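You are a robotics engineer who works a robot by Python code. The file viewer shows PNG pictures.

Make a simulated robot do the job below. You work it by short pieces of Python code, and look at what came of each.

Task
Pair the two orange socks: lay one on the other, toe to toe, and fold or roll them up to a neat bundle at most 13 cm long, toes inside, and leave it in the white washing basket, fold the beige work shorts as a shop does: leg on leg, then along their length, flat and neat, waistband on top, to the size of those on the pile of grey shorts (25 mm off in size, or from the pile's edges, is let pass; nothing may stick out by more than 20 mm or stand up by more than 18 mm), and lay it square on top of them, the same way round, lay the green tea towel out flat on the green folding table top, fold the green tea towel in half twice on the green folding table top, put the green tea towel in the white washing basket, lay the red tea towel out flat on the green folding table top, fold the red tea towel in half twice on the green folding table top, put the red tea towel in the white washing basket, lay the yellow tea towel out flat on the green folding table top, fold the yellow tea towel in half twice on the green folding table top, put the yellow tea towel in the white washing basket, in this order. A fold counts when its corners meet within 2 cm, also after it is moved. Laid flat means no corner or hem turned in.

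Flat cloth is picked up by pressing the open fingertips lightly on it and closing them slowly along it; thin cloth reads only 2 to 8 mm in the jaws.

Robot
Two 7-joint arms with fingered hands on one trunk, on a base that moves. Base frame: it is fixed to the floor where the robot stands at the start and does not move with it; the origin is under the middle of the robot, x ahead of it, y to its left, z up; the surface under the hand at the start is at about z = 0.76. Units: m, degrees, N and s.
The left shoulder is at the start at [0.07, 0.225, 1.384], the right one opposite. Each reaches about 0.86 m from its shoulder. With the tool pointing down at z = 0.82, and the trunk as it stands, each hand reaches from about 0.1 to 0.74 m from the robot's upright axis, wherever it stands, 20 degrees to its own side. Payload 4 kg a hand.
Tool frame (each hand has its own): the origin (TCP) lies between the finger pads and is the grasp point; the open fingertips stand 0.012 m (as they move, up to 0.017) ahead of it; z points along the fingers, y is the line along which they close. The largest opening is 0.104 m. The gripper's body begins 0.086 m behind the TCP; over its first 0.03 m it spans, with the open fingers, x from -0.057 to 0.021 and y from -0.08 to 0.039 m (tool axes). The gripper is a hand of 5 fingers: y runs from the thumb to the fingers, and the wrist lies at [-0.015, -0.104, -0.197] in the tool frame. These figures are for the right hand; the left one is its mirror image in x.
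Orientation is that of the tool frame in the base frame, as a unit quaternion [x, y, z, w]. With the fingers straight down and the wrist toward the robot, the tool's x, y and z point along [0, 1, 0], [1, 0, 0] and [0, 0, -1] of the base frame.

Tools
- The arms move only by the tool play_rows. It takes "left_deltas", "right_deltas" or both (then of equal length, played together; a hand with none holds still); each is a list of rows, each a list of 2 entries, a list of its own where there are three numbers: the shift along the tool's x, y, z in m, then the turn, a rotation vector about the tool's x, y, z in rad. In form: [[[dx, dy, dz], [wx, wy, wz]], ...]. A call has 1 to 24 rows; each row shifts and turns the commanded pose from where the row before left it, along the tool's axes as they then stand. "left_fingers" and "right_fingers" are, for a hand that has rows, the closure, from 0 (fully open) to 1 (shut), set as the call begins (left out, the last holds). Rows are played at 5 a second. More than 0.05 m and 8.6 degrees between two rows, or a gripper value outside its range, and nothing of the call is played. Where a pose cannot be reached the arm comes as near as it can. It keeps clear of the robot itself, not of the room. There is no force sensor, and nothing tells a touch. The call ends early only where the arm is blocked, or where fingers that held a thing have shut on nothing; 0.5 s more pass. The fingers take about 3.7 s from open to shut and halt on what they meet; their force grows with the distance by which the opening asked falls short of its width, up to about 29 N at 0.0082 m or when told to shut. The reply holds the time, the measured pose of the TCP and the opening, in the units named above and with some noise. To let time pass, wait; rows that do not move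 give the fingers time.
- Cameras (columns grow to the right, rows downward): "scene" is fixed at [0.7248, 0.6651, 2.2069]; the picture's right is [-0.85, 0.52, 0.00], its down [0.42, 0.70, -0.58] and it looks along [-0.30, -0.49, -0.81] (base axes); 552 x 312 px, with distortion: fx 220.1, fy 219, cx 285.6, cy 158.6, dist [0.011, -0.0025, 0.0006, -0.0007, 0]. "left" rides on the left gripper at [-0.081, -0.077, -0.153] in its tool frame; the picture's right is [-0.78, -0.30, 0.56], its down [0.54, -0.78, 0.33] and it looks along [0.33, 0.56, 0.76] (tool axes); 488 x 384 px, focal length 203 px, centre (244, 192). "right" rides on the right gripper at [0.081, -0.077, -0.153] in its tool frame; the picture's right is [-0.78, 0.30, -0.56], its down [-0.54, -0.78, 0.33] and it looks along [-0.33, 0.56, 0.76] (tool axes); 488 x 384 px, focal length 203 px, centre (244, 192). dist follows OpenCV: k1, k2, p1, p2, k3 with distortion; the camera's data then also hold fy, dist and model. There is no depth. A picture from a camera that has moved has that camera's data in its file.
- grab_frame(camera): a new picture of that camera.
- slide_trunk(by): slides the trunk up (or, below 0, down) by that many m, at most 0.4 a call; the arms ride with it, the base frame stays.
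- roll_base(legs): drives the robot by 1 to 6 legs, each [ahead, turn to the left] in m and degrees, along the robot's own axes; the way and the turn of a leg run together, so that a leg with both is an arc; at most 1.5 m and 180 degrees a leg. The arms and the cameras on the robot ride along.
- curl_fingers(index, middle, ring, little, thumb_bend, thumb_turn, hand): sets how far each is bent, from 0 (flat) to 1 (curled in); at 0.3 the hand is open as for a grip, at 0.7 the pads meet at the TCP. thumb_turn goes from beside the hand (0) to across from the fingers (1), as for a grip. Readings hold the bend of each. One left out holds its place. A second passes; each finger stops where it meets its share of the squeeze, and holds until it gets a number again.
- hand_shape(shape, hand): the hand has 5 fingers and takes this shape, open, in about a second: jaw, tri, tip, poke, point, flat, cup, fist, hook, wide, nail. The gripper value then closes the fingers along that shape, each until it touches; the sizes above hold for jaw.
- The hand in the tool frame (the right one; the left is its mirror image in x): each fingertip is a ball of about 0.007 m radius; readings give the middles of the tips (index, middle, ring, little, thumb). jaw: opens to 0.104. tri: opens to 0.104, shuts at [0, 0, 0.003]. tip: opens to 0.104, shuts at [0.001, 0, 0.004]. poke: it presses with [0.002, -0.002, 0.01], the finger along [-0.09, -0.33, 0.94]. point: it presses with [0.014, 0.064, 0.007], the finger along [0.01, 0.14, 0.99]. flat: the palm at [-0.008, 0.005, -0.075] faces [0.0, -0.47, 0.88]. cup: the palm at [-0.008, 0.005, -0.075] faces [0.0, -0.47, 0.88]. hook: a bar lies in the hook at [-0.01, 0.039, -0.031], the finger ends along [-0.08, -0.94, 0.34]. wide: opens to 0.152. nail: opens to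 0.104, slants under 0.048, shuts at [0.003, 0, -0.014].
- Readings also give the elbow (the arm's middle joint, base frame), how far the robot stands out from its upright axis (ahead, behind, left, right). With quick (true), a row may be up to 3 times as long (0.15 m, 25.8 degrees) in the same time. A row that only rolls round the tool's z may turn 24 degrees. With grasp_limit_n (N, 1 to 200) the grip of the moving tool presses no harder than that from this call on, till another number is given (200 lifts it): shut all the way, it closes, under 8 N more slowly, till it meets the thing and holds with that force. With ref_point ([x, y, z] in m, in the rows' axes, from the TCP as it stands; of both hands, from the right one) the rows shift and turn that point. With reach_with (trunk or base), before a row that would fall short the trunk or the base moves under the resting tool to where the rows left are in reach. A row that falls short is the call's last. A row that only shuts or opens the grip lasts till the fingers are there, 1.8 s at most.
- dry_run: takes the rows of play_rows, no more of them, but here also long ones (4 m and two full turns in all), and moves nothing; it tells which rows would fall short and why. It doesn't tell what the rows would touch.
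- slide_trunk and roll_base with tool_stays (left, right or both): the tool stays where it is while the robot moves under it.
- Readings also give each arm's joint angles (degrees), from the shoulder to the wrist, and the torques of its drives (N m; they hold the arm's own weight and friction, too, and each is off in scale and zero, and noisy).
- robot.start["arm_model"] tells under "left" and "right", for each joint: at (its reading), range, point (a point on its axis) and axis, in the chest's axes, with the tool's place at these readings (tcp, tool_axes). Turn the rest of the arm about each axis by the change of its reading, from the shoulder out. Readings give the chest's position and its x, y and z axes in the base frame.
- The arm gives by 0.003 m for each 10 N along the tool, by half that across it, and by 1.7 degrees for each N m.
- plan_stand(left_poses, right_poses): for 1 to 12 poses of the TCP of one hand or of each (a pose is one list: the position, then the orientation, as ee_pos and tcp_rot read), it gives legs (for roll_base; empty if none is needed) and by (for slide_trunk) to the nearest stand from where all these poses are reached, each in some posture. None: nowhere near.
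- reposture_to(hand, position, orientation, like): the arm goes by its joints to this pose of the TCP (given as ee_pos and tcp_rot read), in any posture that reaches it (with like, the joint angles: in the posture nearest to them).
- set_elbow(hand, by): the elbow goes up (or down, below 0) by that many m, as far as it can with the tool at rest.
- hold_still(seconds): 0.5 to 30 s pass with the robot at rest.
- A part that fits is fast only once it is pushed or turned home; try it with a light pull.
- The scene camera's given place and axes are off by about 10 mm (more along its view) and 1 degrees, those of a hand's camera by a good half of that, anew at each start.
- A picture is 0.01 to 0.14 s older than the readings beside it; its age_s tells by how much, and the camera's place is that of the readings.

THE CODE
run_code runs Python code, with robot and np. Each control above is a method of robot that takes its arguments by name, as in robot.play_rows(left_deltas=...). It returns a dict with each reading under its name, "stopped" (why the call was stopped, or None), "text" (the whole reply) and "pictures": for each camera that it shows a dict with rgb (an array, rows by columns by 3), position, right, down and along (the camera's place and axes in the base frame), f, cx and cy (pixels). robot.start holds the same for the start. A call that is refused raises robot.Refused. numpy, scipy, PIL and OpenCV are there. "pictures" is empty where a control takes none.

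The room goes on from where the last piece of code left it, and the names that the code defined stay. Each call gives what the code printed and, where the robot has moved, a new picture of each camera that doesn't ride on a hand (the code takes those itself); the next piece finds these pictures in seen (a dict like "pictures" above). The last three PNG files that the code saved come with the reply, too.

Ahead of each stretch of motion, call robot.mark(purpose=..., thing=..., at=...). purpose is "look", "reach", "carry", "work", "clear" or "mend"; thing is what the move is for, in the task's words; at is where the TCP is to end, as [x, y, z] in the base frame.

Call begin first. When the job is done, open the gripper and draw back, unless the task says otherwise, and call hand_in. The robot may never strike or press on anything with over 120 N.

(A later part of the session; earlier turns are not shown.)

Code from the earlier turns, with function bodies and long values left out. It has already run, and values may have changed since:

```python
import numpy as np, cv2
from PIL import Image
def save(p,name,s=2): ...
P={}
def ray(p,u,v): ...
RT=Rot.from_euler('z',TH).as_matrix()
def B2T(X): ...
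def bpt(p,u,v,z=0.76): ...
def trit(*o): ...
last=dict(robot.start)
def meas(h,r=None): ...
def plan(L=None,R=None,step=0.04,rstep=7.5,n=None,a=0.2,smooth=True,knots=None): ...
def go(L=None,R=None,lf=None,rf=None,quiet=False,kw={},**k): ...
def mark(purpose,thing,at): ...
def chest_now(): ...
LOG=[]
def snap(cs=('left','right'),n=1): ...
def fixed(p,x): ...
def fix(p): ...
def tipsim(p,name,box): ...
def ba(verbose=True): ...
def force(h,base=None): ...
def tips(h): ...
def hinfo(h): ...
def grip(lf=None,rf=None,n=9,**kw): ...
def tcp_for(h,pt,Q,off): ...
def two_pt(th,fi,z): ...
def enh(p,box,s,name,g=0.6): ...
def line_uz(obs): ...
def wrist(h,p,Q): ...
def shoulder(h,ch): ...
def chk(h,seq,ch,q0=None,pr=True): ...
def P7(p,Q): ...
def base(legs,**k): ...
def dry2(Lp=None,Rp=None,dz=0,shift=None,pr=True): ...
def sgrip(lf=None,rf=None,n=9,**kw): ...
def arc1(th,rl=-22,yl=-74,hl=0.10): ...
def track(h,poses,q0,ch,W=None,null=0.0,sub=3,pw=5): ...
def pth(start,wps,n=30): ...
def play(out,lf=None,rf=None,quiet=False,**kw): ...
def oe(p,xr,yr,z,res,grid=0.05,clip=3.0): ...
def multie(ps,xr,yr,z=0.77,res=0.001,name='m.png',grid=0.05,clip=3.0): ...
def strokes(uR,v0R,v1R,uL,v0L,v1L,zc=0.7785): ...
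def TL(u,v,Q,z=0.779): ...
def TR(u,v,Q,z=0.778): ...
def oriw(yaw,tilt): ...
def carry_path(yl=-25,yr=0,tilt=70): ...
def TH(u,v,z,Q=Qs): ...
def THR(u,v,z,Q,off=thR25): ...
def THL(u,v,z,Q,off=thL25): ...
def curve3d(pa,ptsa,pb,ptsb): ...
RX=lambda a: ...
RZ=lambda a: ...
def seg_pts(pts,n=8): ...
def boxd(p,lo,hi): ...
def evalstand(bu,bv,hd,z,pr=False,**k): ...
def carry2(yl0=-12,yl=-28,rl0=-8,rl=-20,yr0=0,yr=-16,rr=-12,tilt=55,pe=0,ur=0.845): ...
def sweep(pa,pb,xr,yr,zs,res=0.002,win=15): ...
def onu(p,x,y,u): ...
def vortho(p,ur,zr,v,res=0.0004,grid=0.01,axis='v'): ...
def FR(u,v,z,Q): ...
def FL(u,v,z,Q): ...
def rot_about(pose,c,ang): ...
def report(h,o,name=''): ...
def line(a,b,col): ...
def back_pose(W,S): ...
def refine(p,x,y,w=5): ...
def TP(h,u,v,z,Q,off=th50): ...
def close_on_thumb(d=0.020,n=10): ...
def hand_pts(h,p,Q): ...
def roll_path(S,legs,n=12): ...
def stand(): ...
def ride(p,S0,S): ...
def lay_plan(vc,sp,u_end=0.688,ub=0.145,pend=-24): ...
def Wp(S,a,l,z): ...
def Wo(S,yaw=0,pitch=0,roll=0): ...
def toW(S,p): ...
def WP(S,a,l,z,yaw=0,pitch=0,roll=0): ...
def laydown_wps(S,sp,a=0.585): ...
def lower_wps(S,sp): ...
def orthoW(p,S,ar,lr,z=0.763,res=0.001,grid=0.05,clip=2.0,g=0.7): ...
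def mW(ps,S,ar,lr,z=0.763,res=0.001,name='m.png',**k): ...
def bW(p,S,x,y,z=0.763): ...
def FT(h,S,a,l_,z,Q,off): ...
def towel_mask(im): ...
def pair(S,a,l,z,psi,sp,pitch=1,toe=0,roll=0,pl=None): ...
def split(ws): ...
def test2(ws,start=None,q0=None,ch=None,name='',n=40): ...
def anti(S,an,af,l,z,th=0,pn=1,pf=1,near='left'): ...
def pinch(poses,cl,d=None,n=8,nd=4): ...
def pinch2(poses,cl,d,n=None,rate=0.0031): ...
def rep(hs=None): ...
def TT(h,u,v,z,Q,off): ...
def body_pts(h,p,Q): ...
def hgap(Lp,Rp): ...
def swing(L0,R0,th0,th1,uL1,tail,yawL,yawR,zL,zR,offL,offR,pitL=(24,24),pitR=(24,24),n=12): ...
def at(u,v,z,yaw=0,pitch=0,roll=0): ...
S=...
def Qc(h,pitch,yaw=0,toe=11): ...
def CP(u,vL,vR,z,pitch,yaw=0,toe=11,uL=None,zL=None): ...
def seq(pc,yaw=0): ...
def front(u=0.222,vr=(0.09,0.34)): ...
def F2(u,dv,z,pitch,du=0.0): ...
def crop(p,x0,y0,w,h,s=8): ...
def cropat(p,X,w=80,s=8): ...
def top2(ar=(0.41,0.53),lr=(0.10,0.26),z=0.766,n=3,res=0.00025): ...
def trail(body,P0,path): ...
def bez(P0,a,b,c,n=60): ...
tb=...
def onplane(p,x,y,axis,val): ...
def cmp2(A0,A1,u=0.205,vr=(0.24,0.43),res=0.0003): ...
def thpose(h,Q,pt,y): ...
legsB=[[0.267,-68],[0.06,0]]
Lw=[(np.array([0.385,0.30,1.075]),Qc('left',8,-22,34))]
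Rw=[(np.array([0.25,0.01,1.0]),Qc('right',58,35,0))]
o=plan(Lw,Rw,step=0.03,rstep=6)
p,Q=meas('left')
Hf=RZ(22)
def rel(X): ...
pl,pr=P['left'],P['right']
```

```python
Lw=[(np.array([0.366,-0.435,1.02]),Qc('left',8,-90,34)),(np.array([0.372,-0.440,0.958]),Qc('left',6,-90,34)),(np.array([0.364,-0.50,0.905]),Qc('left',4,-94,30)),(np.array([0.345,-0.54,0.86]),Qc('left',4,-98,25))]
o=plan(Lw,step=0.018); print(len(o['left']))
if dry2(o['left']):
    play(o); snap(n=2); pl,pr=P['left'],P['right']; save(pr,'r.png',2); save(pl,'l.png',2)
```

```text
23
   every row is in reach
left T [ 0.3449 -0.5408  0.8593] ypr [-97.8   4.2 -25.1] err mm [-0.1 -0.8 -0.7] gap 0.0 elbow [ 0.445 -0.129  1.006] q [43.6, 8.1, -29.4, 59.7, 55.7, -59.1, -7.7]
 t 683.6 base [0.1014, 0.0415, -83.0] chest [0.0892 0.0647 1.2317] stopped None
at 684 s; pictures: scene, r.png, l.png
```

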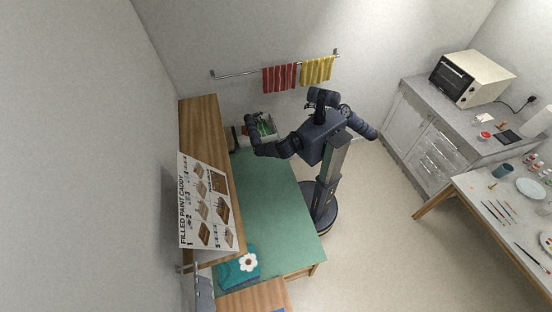

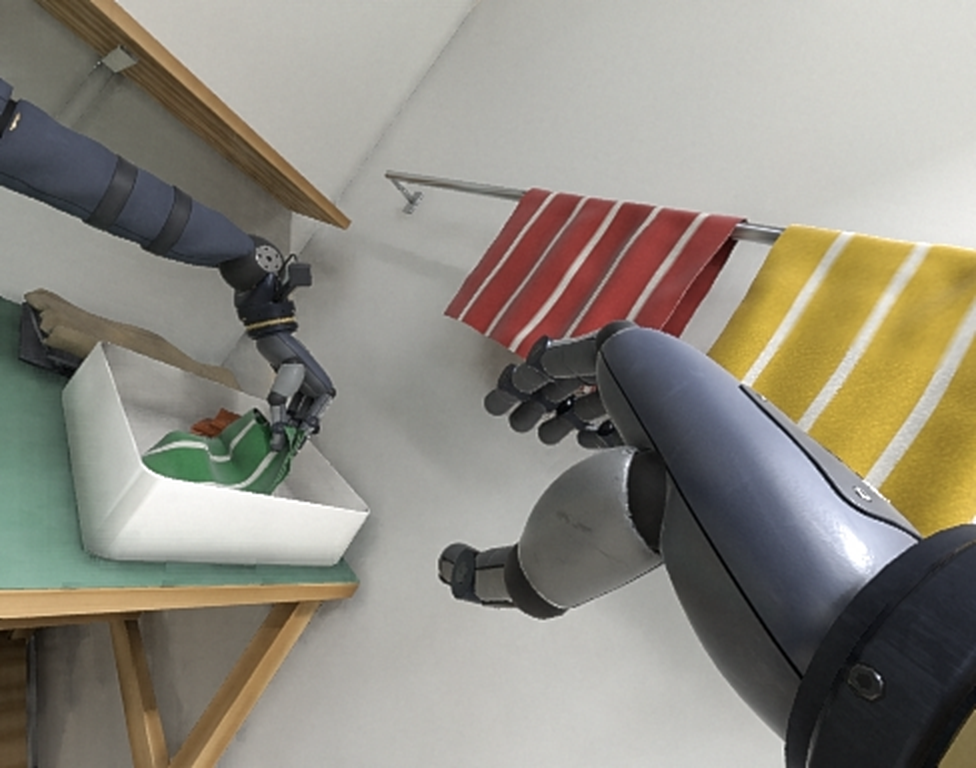

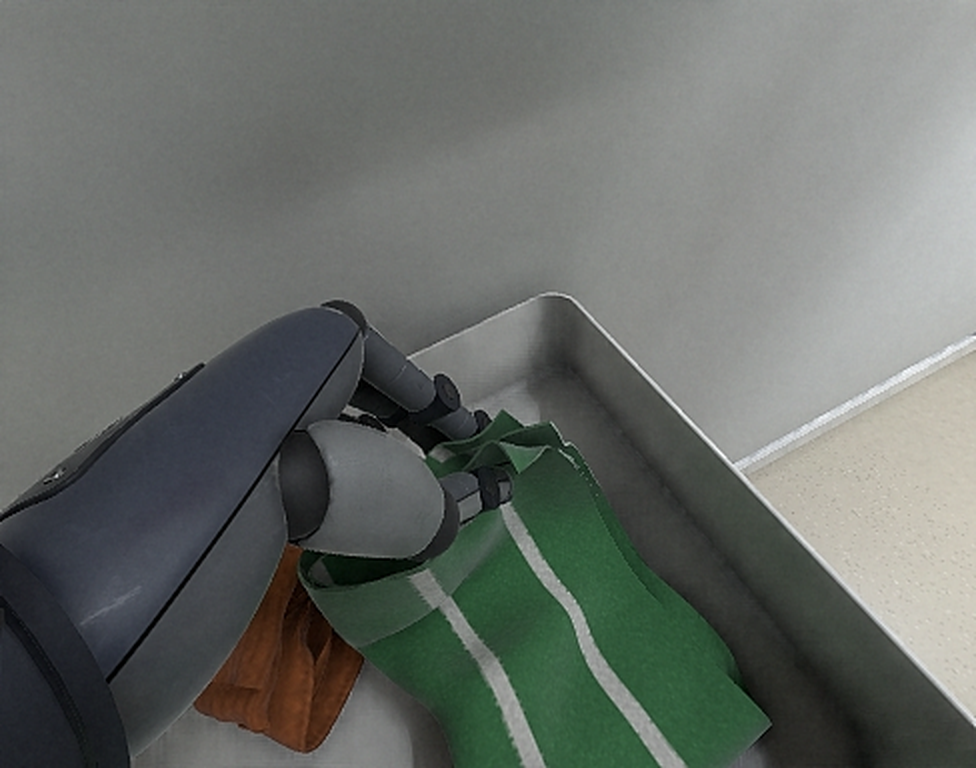

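```python
snap(('left',),4); pl=P['left']
Image.fromarray(np.hstack([orthoW(pl,S,(0.22,0.52),(-0.67,-0.36),z,0.0005,grid=0.02) for z in (0.768,0.845)])).save('m.png')
print('closed corner',bpt(pl,771/2,724/2,0.78),bpt(pl,771/2,724/2,0.79), B2T(pl['position']))
```

```text
closed corner [ 0.2855 -0.4184  0.78  ] [ 0.2879 -0.4201  0.79  ] [ 0.344  -0.4588  1.0165]
at 684 s; pictures: m.png
```

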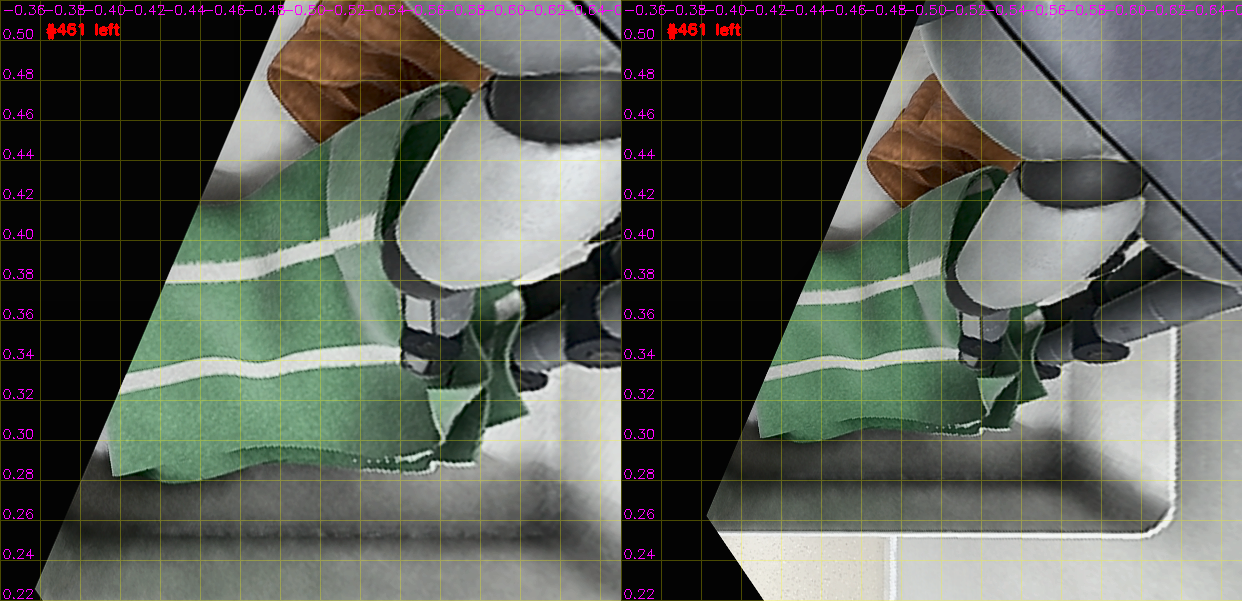

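```python
Qe=Qc('left',2,-98,15); pe=np.array([0.324,-0.571,0.810])
o=plan([(pe,Qe)],n=6)
if dry2(o['left']):
    play(o); snap(('left',),2); A0=P['left']
    mark('clear','green tea towel',[0.33,-0.53,0.93])
    try: go([(pe+[0,0.0,0.004],Qe)],n=6,lf=0.70)
    except RuntimeError as e: print(e)
    snap(('left',),2); A1=P['left']
    go([(pe+[0,-0.002,0.045],Qe),(np.array([0.35,-0.545,0.91]),Qc('left',0,-95,15))],n=7)
    snap(('left','right'),4); pl,pr=P['left'],P['right']; save(pl,'l.png',2)
    Image.fromarray(np.hstack([orthoW(p,S,(0.24,0.48),(-0.66,-0.38),0.775,0.0005,grid=0.02) for p in (A0,A1,pl)])).save('m.png')
```

```text
every row is in reach
left T [ 0.3238 -0.5722  0.8088] ypr [-98.2   2.2 -15. ] err mm [-0.2 -1.2 -1.2] gap 0.0 elbow [ 0.409 -0.162  1.024] q [48.2, 0.4, -35.1, 44.7, 46.1, -50.1, -8.9]
 t 685.3 base [0.1014, 0.0415, -83.0] chest [0.0892 0.0647 1.2317] stopped None
left T [ 0.3236 -0.5715  0.8123] ypr [-98.2   2.2 -15. ] err mm [-0.4 -0.5 -1.7] gap 0.034 elbow [ 0.409 -0.161  1.023] q [48.0, 0.7, -35.1, 45.8, 45.8, -50.8, -8.2]
 t 687.5 base [0.1014, 0.0415, -83.0] chest [0.0891 0.0646 1.2317] stopped None
left T [ 0.3493 -0.5453  0.9086] ypr [-95.3  -0.  -14.8] err mm [-0.7 -0.3 -1.4] gap 0.034 elbow [ 0.45  -0.145  1.026] q [48.4, 8.1, -33.7, 67.6, 42.4, -68.3, 6.1]
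 t 689.2 base [0.1014, 0.0415, -83.0] chest [0.0891 0.0646 1.2317] stopped None
at 689 s; pictures: scene, l.png, m.png
```

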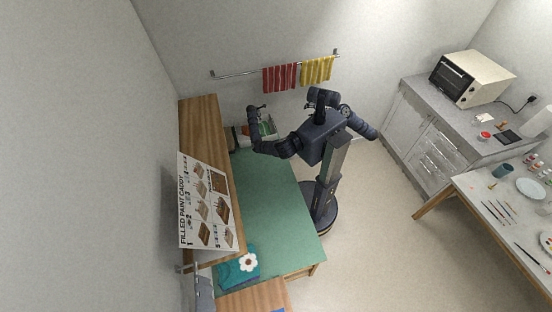

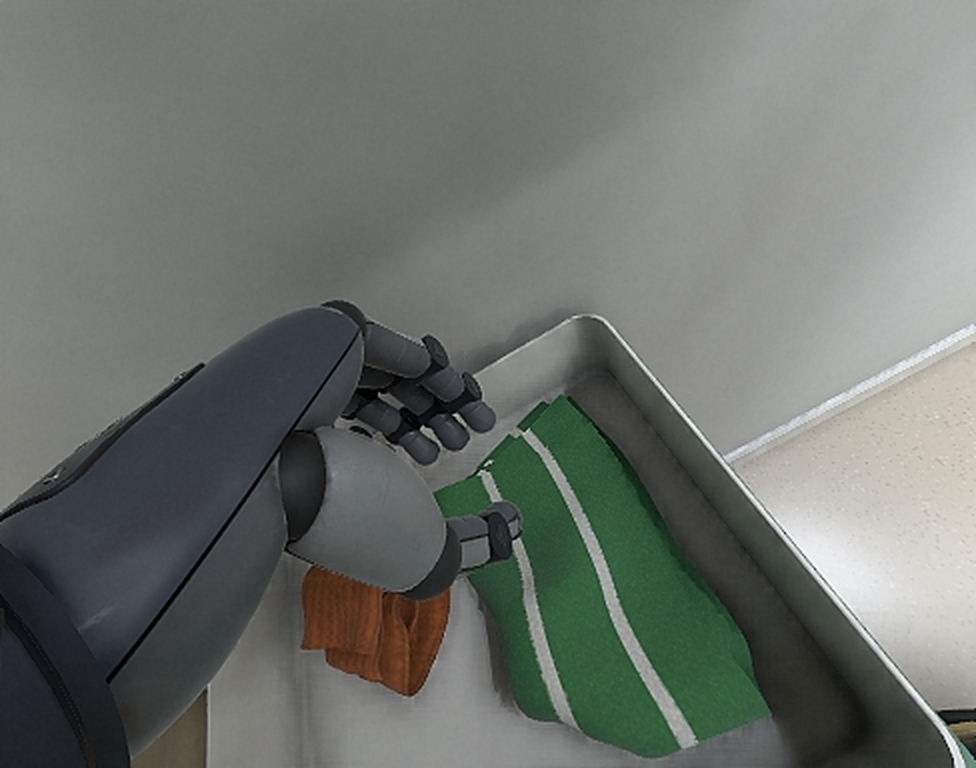

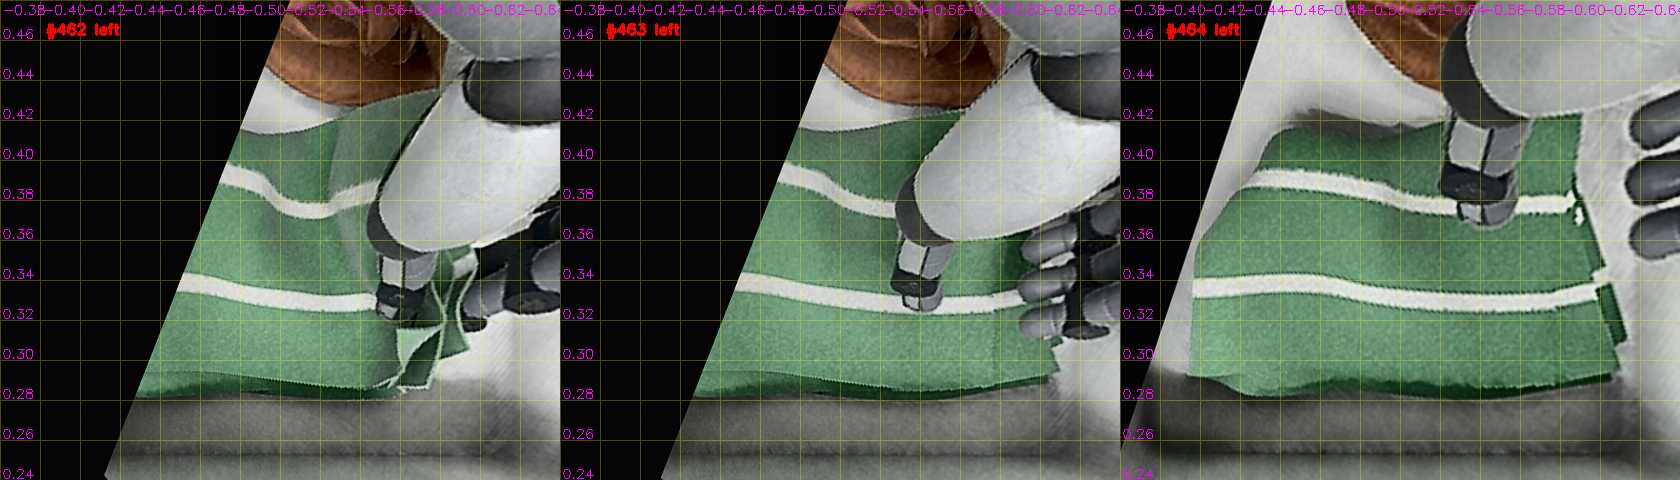

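```python
snap(('left','right','scene'),8); pl,pr,ps=P['left'],P['right'],P['scene']
Image.fromarray(np.hstack([crop(pl,250,180,60,60,13),crop(pl,235,254,160,130,6)])).save('c.png')
Image.fromarray(np.hstack([crop(pr,55,190,100,70,9),crop(ps,236,105,50,42,15)])).save('m.png')
print(B2T(pl['position']))
```

```text
[ 0.3148 -0.4721  1.0667]
at 689 s; pictures: c.png, m.png
```

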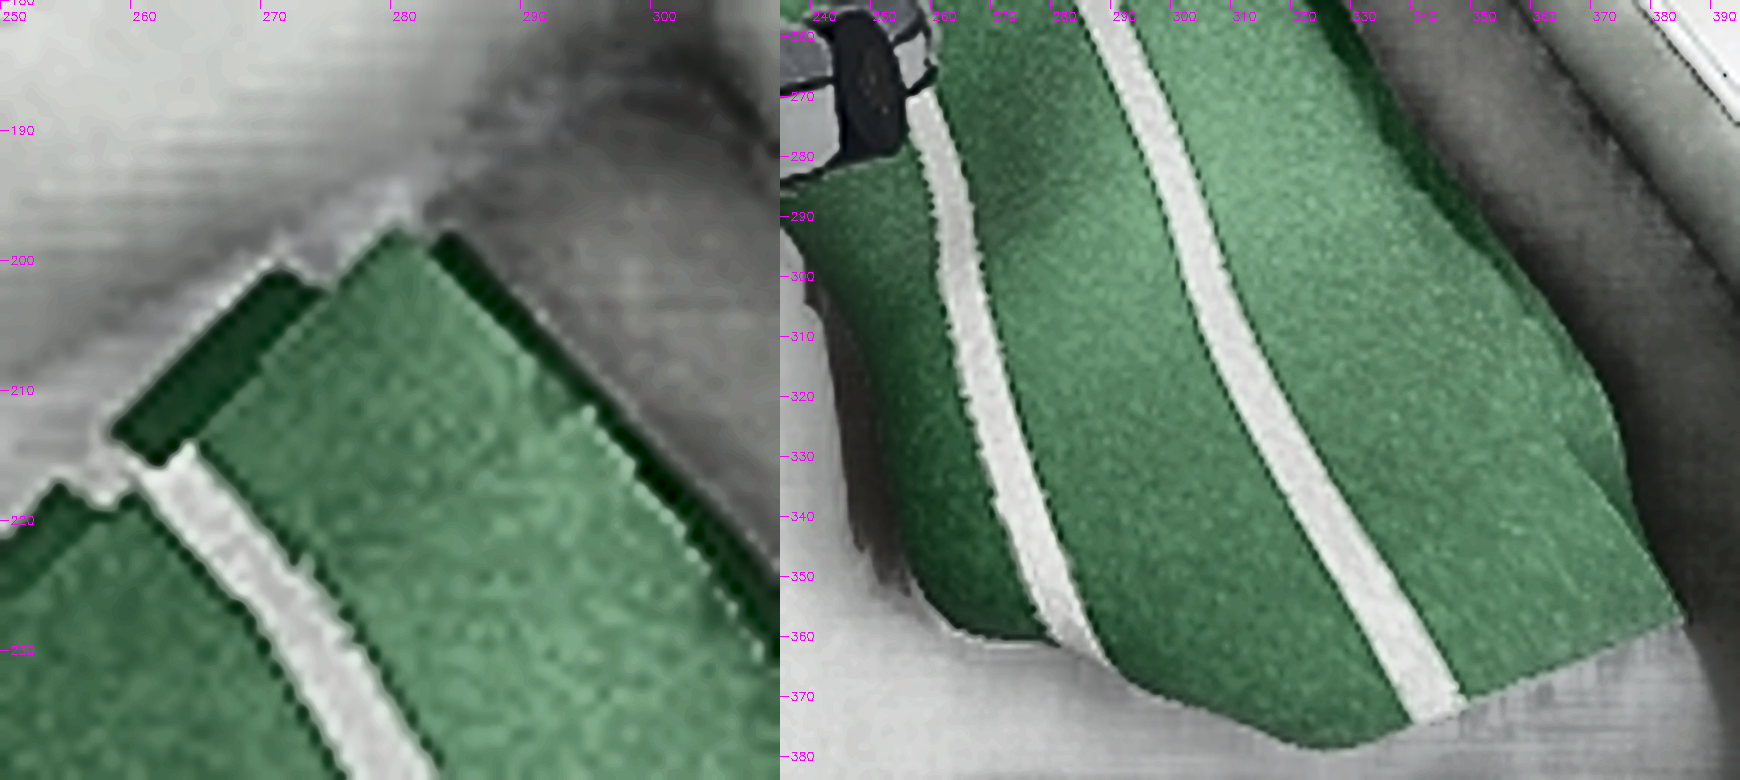

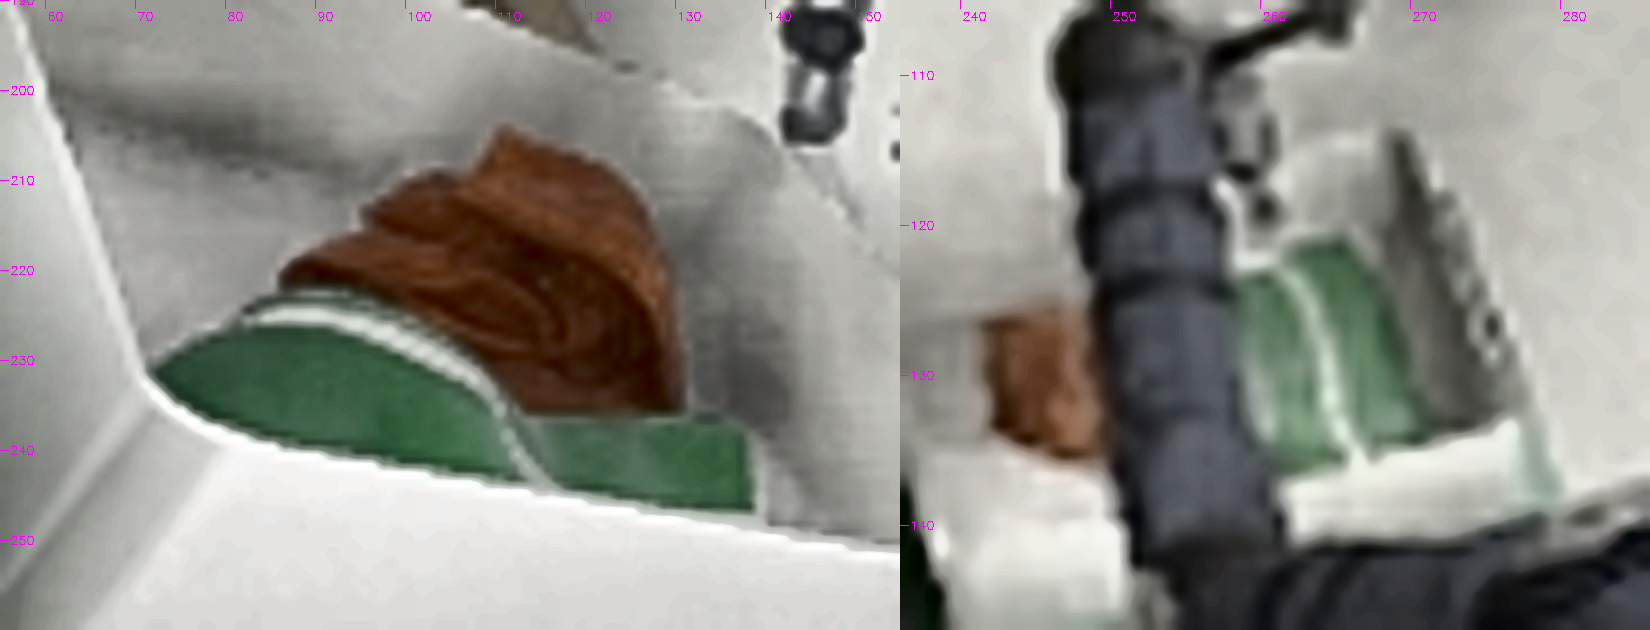

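```python
A_prev=P['left']
go([(np.array([0.43,-0.455,0.915]),Qc('left',-4,-92,15))],n=7)
snap(('left',),8); pl=P['left']; print(B2T(pl['position']))
save(pl,'l.png',2)
Image.fromarray(np.hstack([orthoW(p,S,(0.26,0.46),(-0.66,-0.39),0.78,0.0004,grid=0.02) for p in (A_prev,pl)])).save('m.png')
```

```text
left T [ 0.4296 -0.4565  0.9143] ypr [-92.3  -3.8 -14.8] err mm [-0.4 -1.5 -0.7] gap 0.034 elbow [ 0.509 -0.075  1.006] q [39.8, 22.3, -27.8, 85.7, 47.7, -77.8, 8.7]
 t 690.9 base [0.1014, 0.0415, -83.0] chest [0.0892 0.0649 1.2317] stopped None
[ 0.391  -0.396   1.0768]
at 691 s; pictures: scene, l.png, m.png
```

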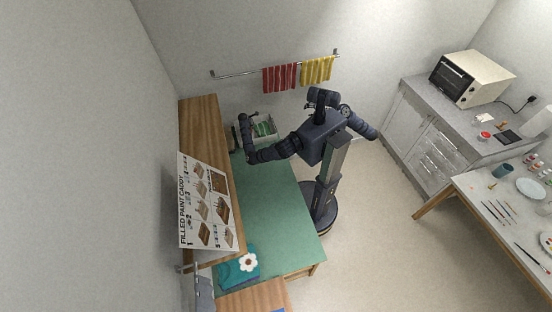

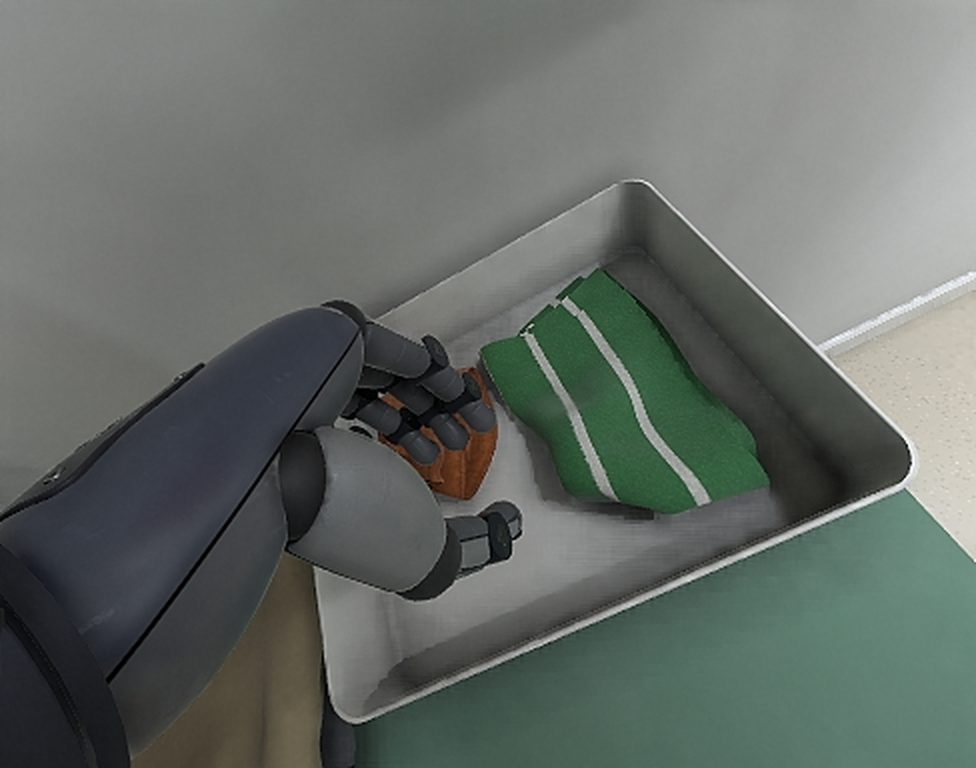

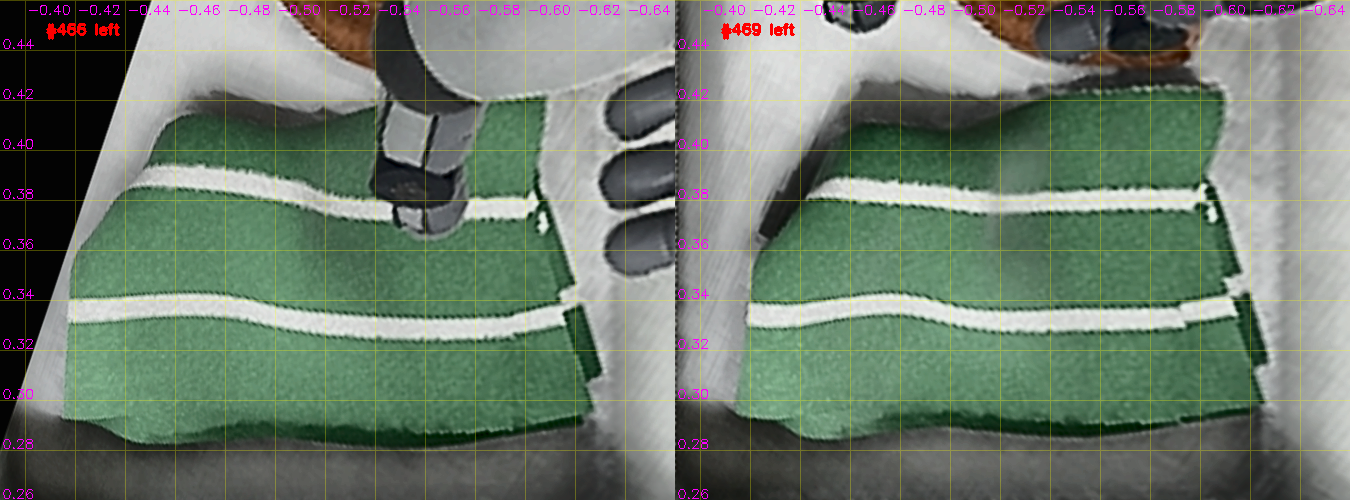

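```python
Image.fromarray(np.hstack([crop(pl,272,120,48,48,16),crop(pl,255,185,140,85,9)[:765]][:1])).save('c.png')
Image.fromarray(crop(pl,235,165,160,105,9)).save('m.png')
```

```text
at 691 s; pictures: c.png, m.png
```

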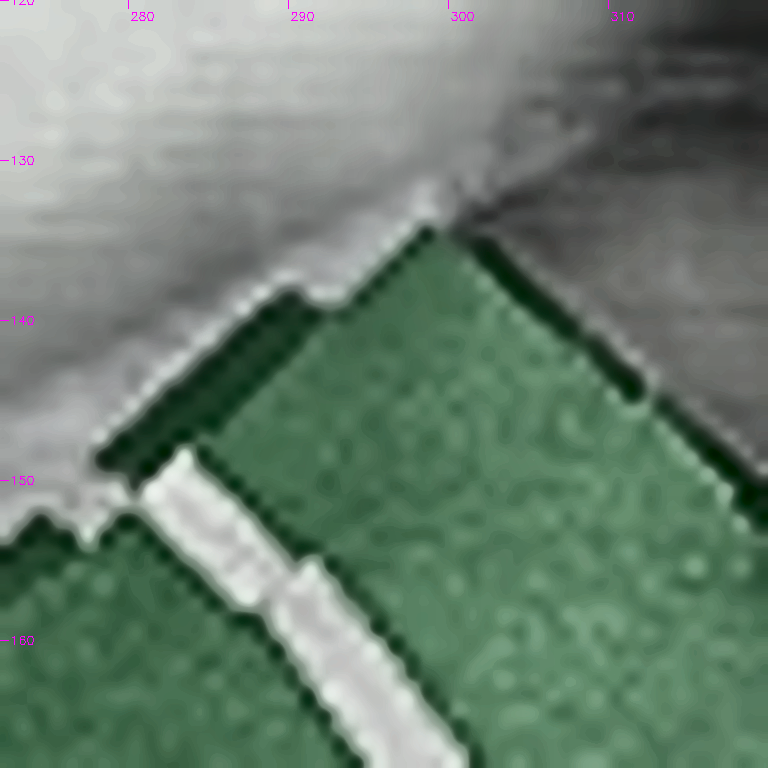

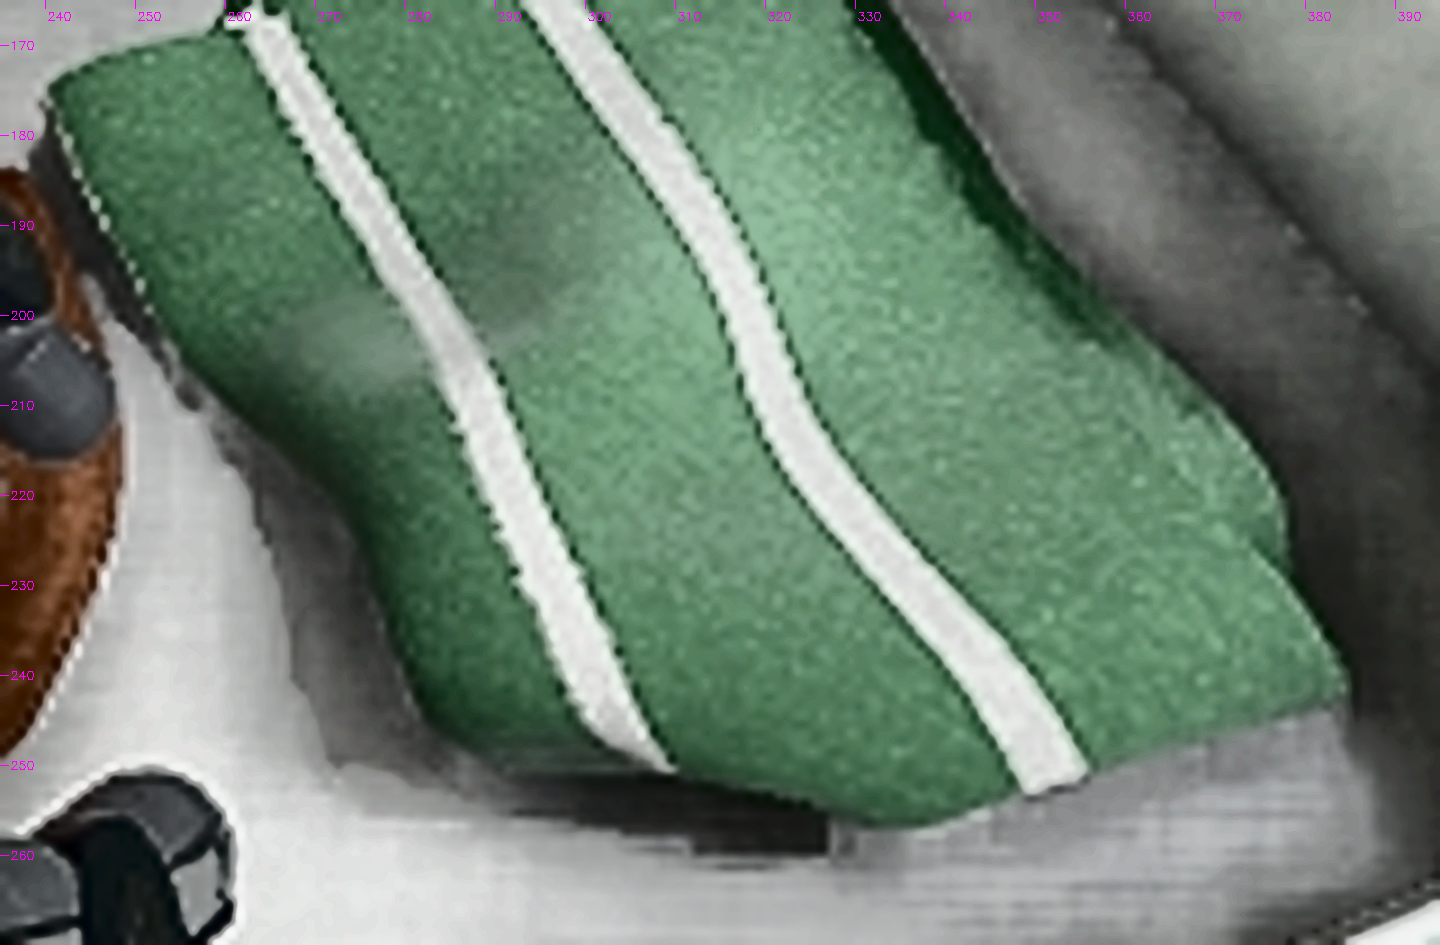

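```python
ims=[]
for i in range(353,379):
    p=LOG[i]
    if p['cam']=='scene': continue
    im=orthoW(p,S,(0.18,0.58),(0.03,0.43),0.765,0.00125,grid=0.1)
    ims.append(im)
while len(ims)%6: ims.append(np.zeros_like(ims[0]))
Image.fromarray(np.vstack([np.hstack(ims[k:k+6]) for k in range(0,len(ims),6)])).save('m.png')
```

```text
at 691 s; pictures: m.png
```

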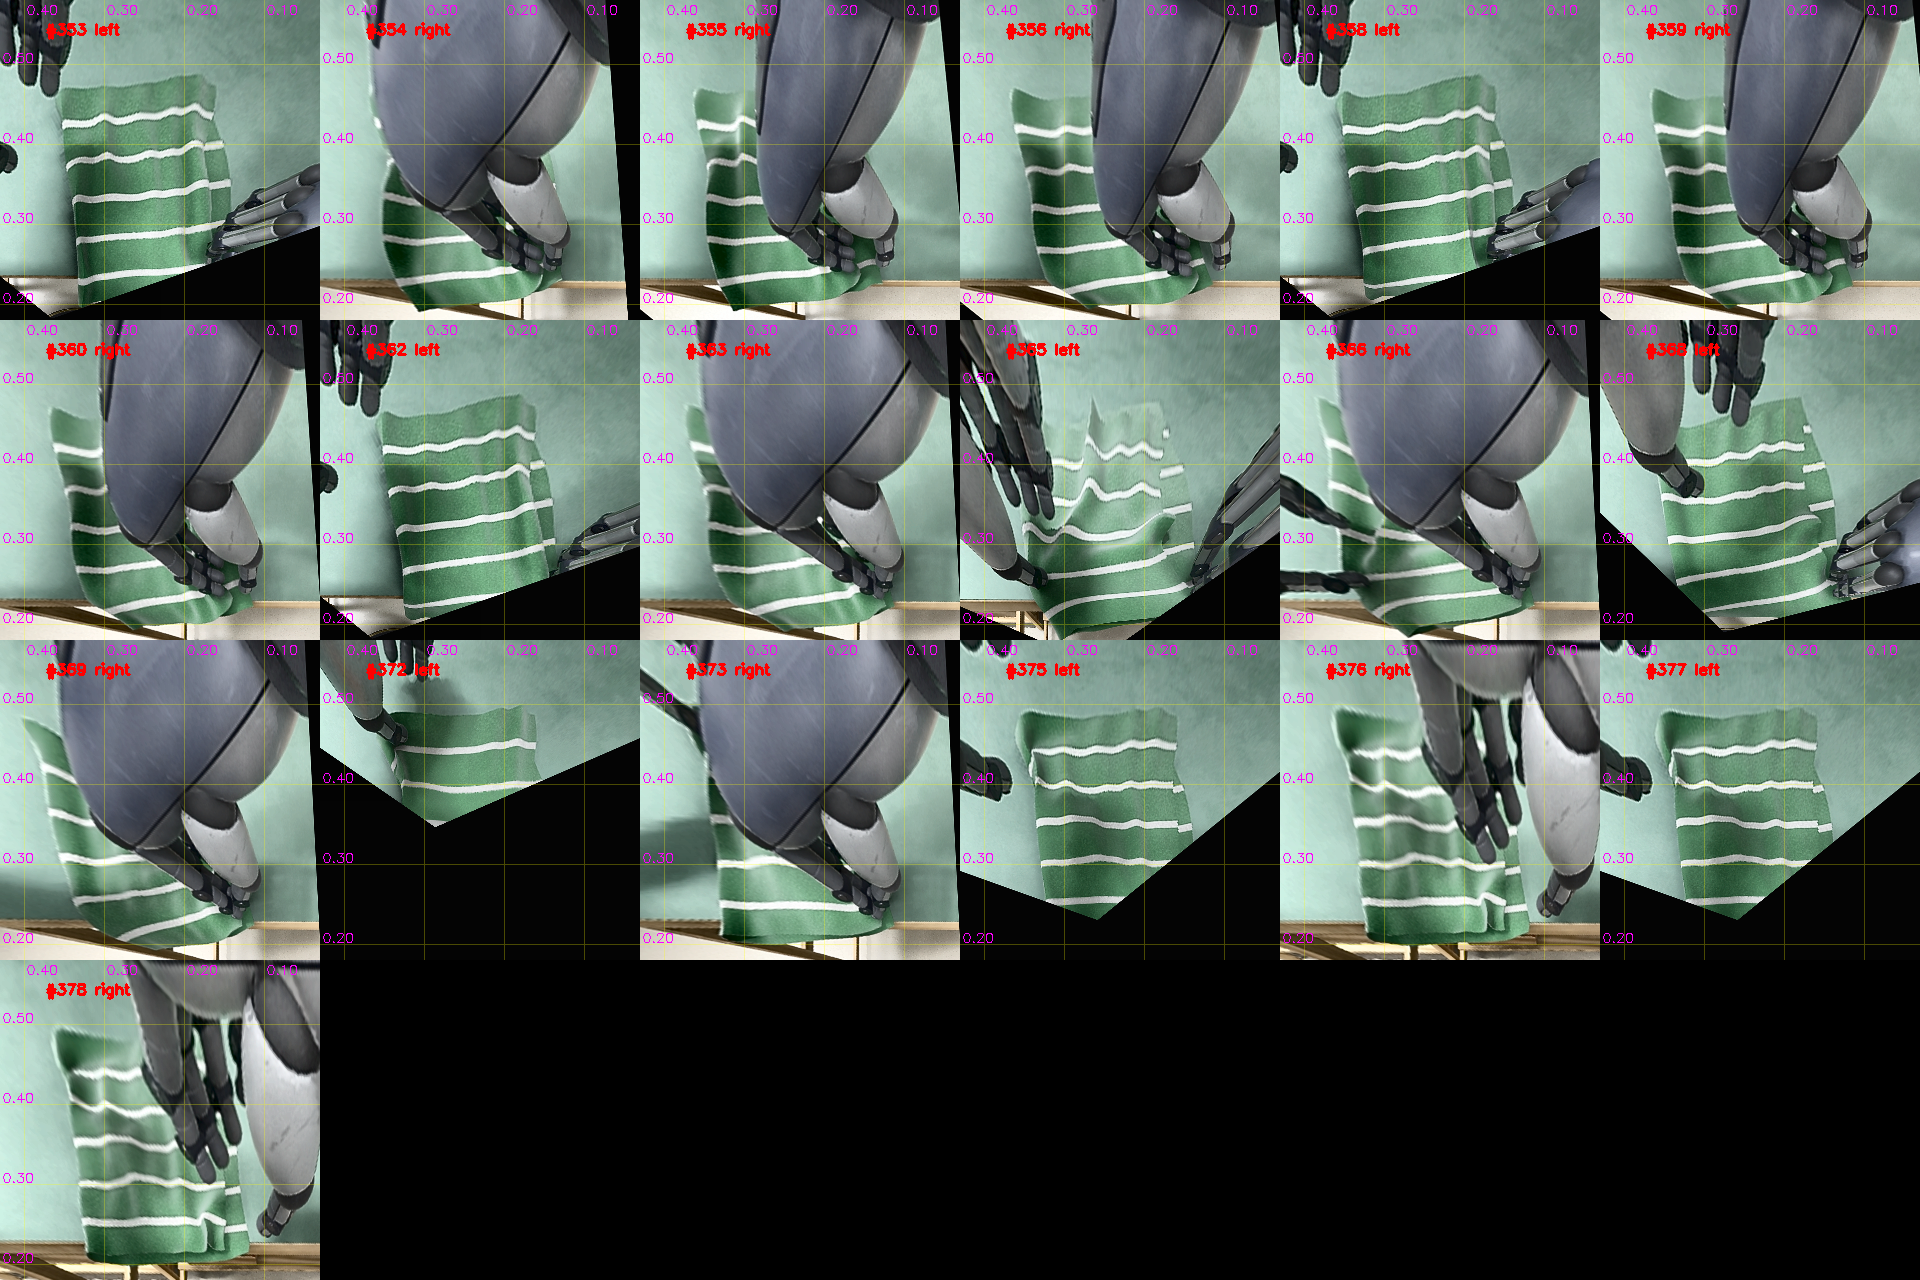

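```python
for yaw in (-140,-150,-165):
    Qp=Qc('left',3,yaw,0); yv=Qp[:,1]
    th_xy=np.array([0.428,-0.485,0]); pc=th_xy+yv*0.034; pc[2]=0.777
    Lw=[(np.array([0.42,-0.48,0.90]),Qc('left',0,(yaw-92)/2-10,5)),(pc+[0,0,0.07],Qp),(pc,Qp)]
    o=plan(Lw); print(yaw,pc.round(3)); dry2(o['left'])
    oL=track('left',o['left'],last['left_joint angles'],chest_now(),null=0.02); report('left',oL)
for nm,a,b in (('L2',(280.5,197.5),(298.8,134.5)),('L3',(285,198),(302,135)),('L4',(271.5,200.5),(290,138)),('L1',(295,211),(312,145)),('crease',(386,357),(385,242))):
    print(nm,trit((A_prev,*a),(pl,*b)))
```

```text
-140 [ 0.402 -0.507  0.777]
   every row is in reach
    l err 0.000 mg 32(j2) q_end [48, 9, -35, 41, 69, -63, -68] elb [ 0.46 -0.14  1.03] wr [ 0.5  -0.44  0.97] | tow 0.148 shelf 0.141 bask 0.123 zmin 0.97
-150 [ 0.399 -0.502  0.777]
   every row is in reach
    l err 0.000 mg 30(j2) q_end [53, 7, -36, 32, 72, -68, -81] elb [ 0.45 -0.16  1.04] wr [ 0.51 -0.46  0.97] | tow 0.138 shelf 0.138 bask 0.123 zmin 0.97
-165 [ 0.395 -0.494  0.777]
   left hand would fall short: row 14, 15 (row 14: the arm is stretched; short by 0.003 m and 0.0 degrees; the last pose is in reach with the trunk moved by -0.05 m; with reach_with the robot looks for a place from which the rows are in reach)
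    l err 0.131 mg 1(j4) q_end [72, -8, -35, 3, 78, -72, -117] elb [ 0.39 -0.23  1.15] wr [ 0.46 -0.52  1.05] | tow 0.074 shelf 0.133 bask 0.138 zmin 0.98
L2 (array([ 0.295 , -0.6345,  0.767 ]), [0.0002, 0.0002])
L3 (array([ 0.2895, -0.632 ,  0.7634]), [0.001, 0.001])
L4 (array([ 0.3103, -0.6408,  0.7621]), [0.0004, 0.0004])
L1 (array([ 0.287 , -0.6023,  0.764 ]), [0.0001, 0.0001])
crease (array([ 0.2927, -0.4141,  0.774 ]), [0.0005, 0.0005])
at 691 s; pictures: scene
```

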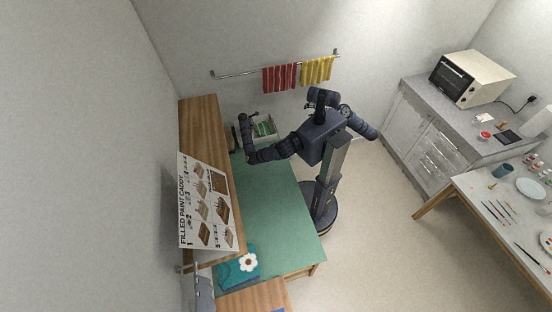

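```python
yaw=-150; Qp=Qc('left',2,yaw,-3); pc=np.array([0.399,-0.503,0.777])
mark('mend','green tea towel',pc)
Lw=[(np.array([0.415,-0.485,0.89]),Qc('left',0,-130,3)),(pc+[0,0,0.055],Qp)]
o=plan(Lw,step=0.03)
if dry2(o['left']+[(pc,Qp)]):
    play(o,lf=0.52); tb['left']=np.array(last['left_joint torques']); rep(['left'])
    snap(('left','right'),5); pl,pr=P['left'],P['right']; save(pl,'l.png',2); print(B2T(pl['position']))
    Image.fromarray(orthoW(pl,S,(0.26,0.52),(-0.66,-0.38),0.775,0.0003,grid=0.02)).save('m.png')
```

```text
every row is in reach
left T [ 0.3981 -0.504   0.8309] ypr [-150.    2.    3.] err mm [-0.9 -1.  -1.1] gap 0.05 elbow [ 0.47  -0.143  1.037] q [50.4, 11.6, -36.3, 49.8, 68.8, -71.8, -69.4]
 t 693.6 base [0.1014, 0.0415, -83.0] chest [0.0892 0.0649 1.2317] stopped None
left F [0. 0. 0.] dz mm -1.1 [[0.3673, -0.5147, 0.8274], [0.3759, -0.5294, 0.8285], [0.4269, -0.4866, 0.8278]]
[ 0.4188 -0.3917  0.9665]
at 694 s; pictures: scene, l.png, m.png
```

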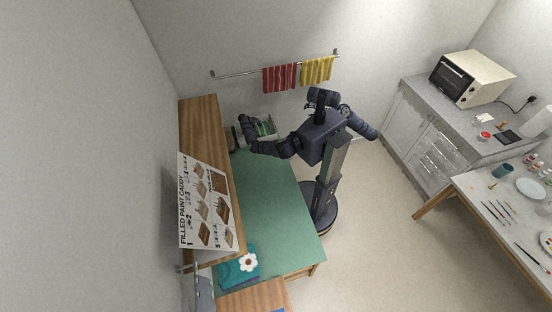

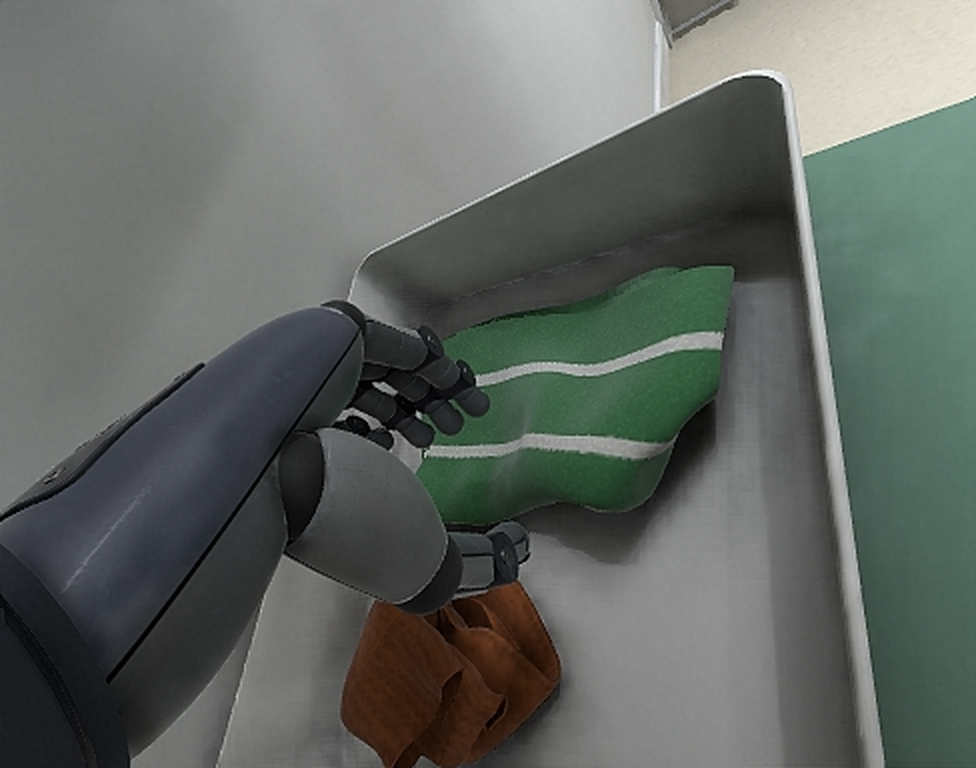

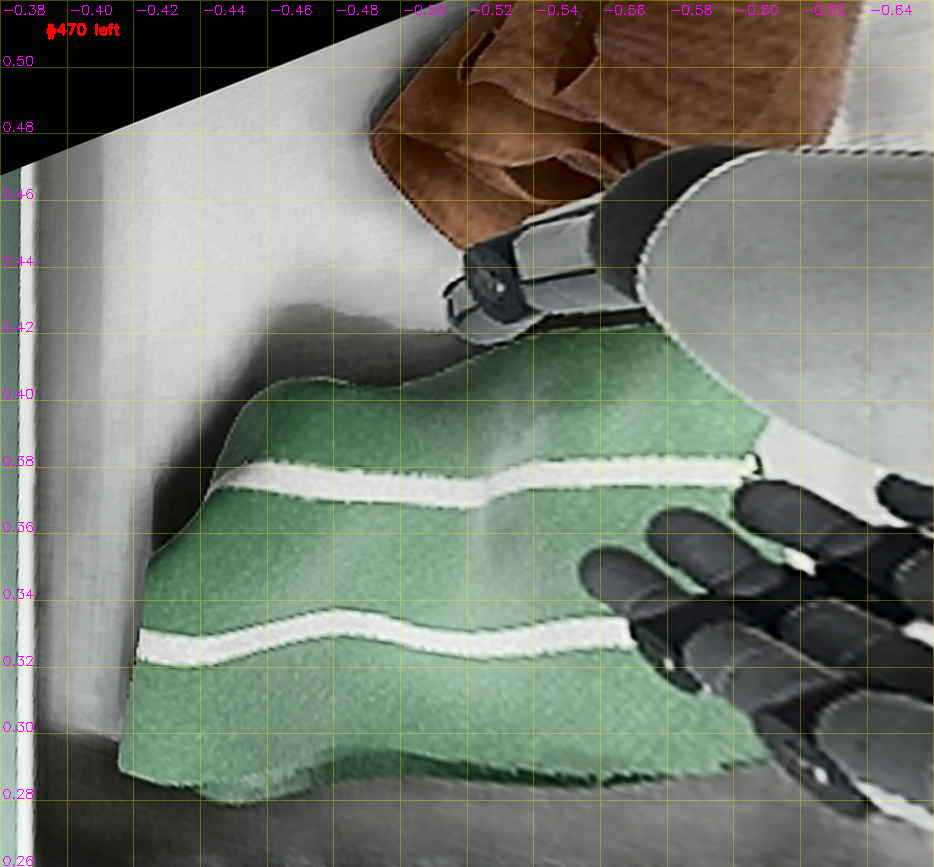

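```python
pc=np.array([0.400,-0.502,0.7775])
go([(pc,Qp)],n=7); rep(['left']); hinfo('left')
snap(('left',),2); pl=P['left']; save(pl,'l.png',2)
```

```text
left T [ 0.3989 -0.5029  0.7773] ypr [-150.     2.2    3. ] err mm [-1.1 -0.9 -0.2] gap 0.05 elbow [ 0.452 -0.15   1.033] q [49.9, 8.2, -35.5, 38.5, 69.5, -66.7, -78.4]
 t 695.2 base [0.1014, 0.0415, -83.0] chest [0.0889 0.0649 1.2318] stopped None
left F [-0.6  0.5 -1.8] dz mm -0.2 [[0.368, -0.5136, 0.7739], [0.3766, -0.5283, 0.775], [0.4277, -0.4855, 0.7741]]
left tips tool [[-0.0064, 0.0319, 0.0043], [0.0107, 0.0319, 0.0041], [0.0265, 0.0324, -0.0002], [0.0424, 0.0341, -0.0118], [-0.0007, -0.0337, 0.0019]] bend [0.51, 0.51, 0.51, 0.51, 0.5, 1.0] 
   tip bottom z [0.7669 0.768  0.7731 0.7856 0.7671] tau [18.61, 0.19, 2.9, 5.08, 0.53, 0.29, -0.01]
at 695 s; pictures: scene, l.png
```

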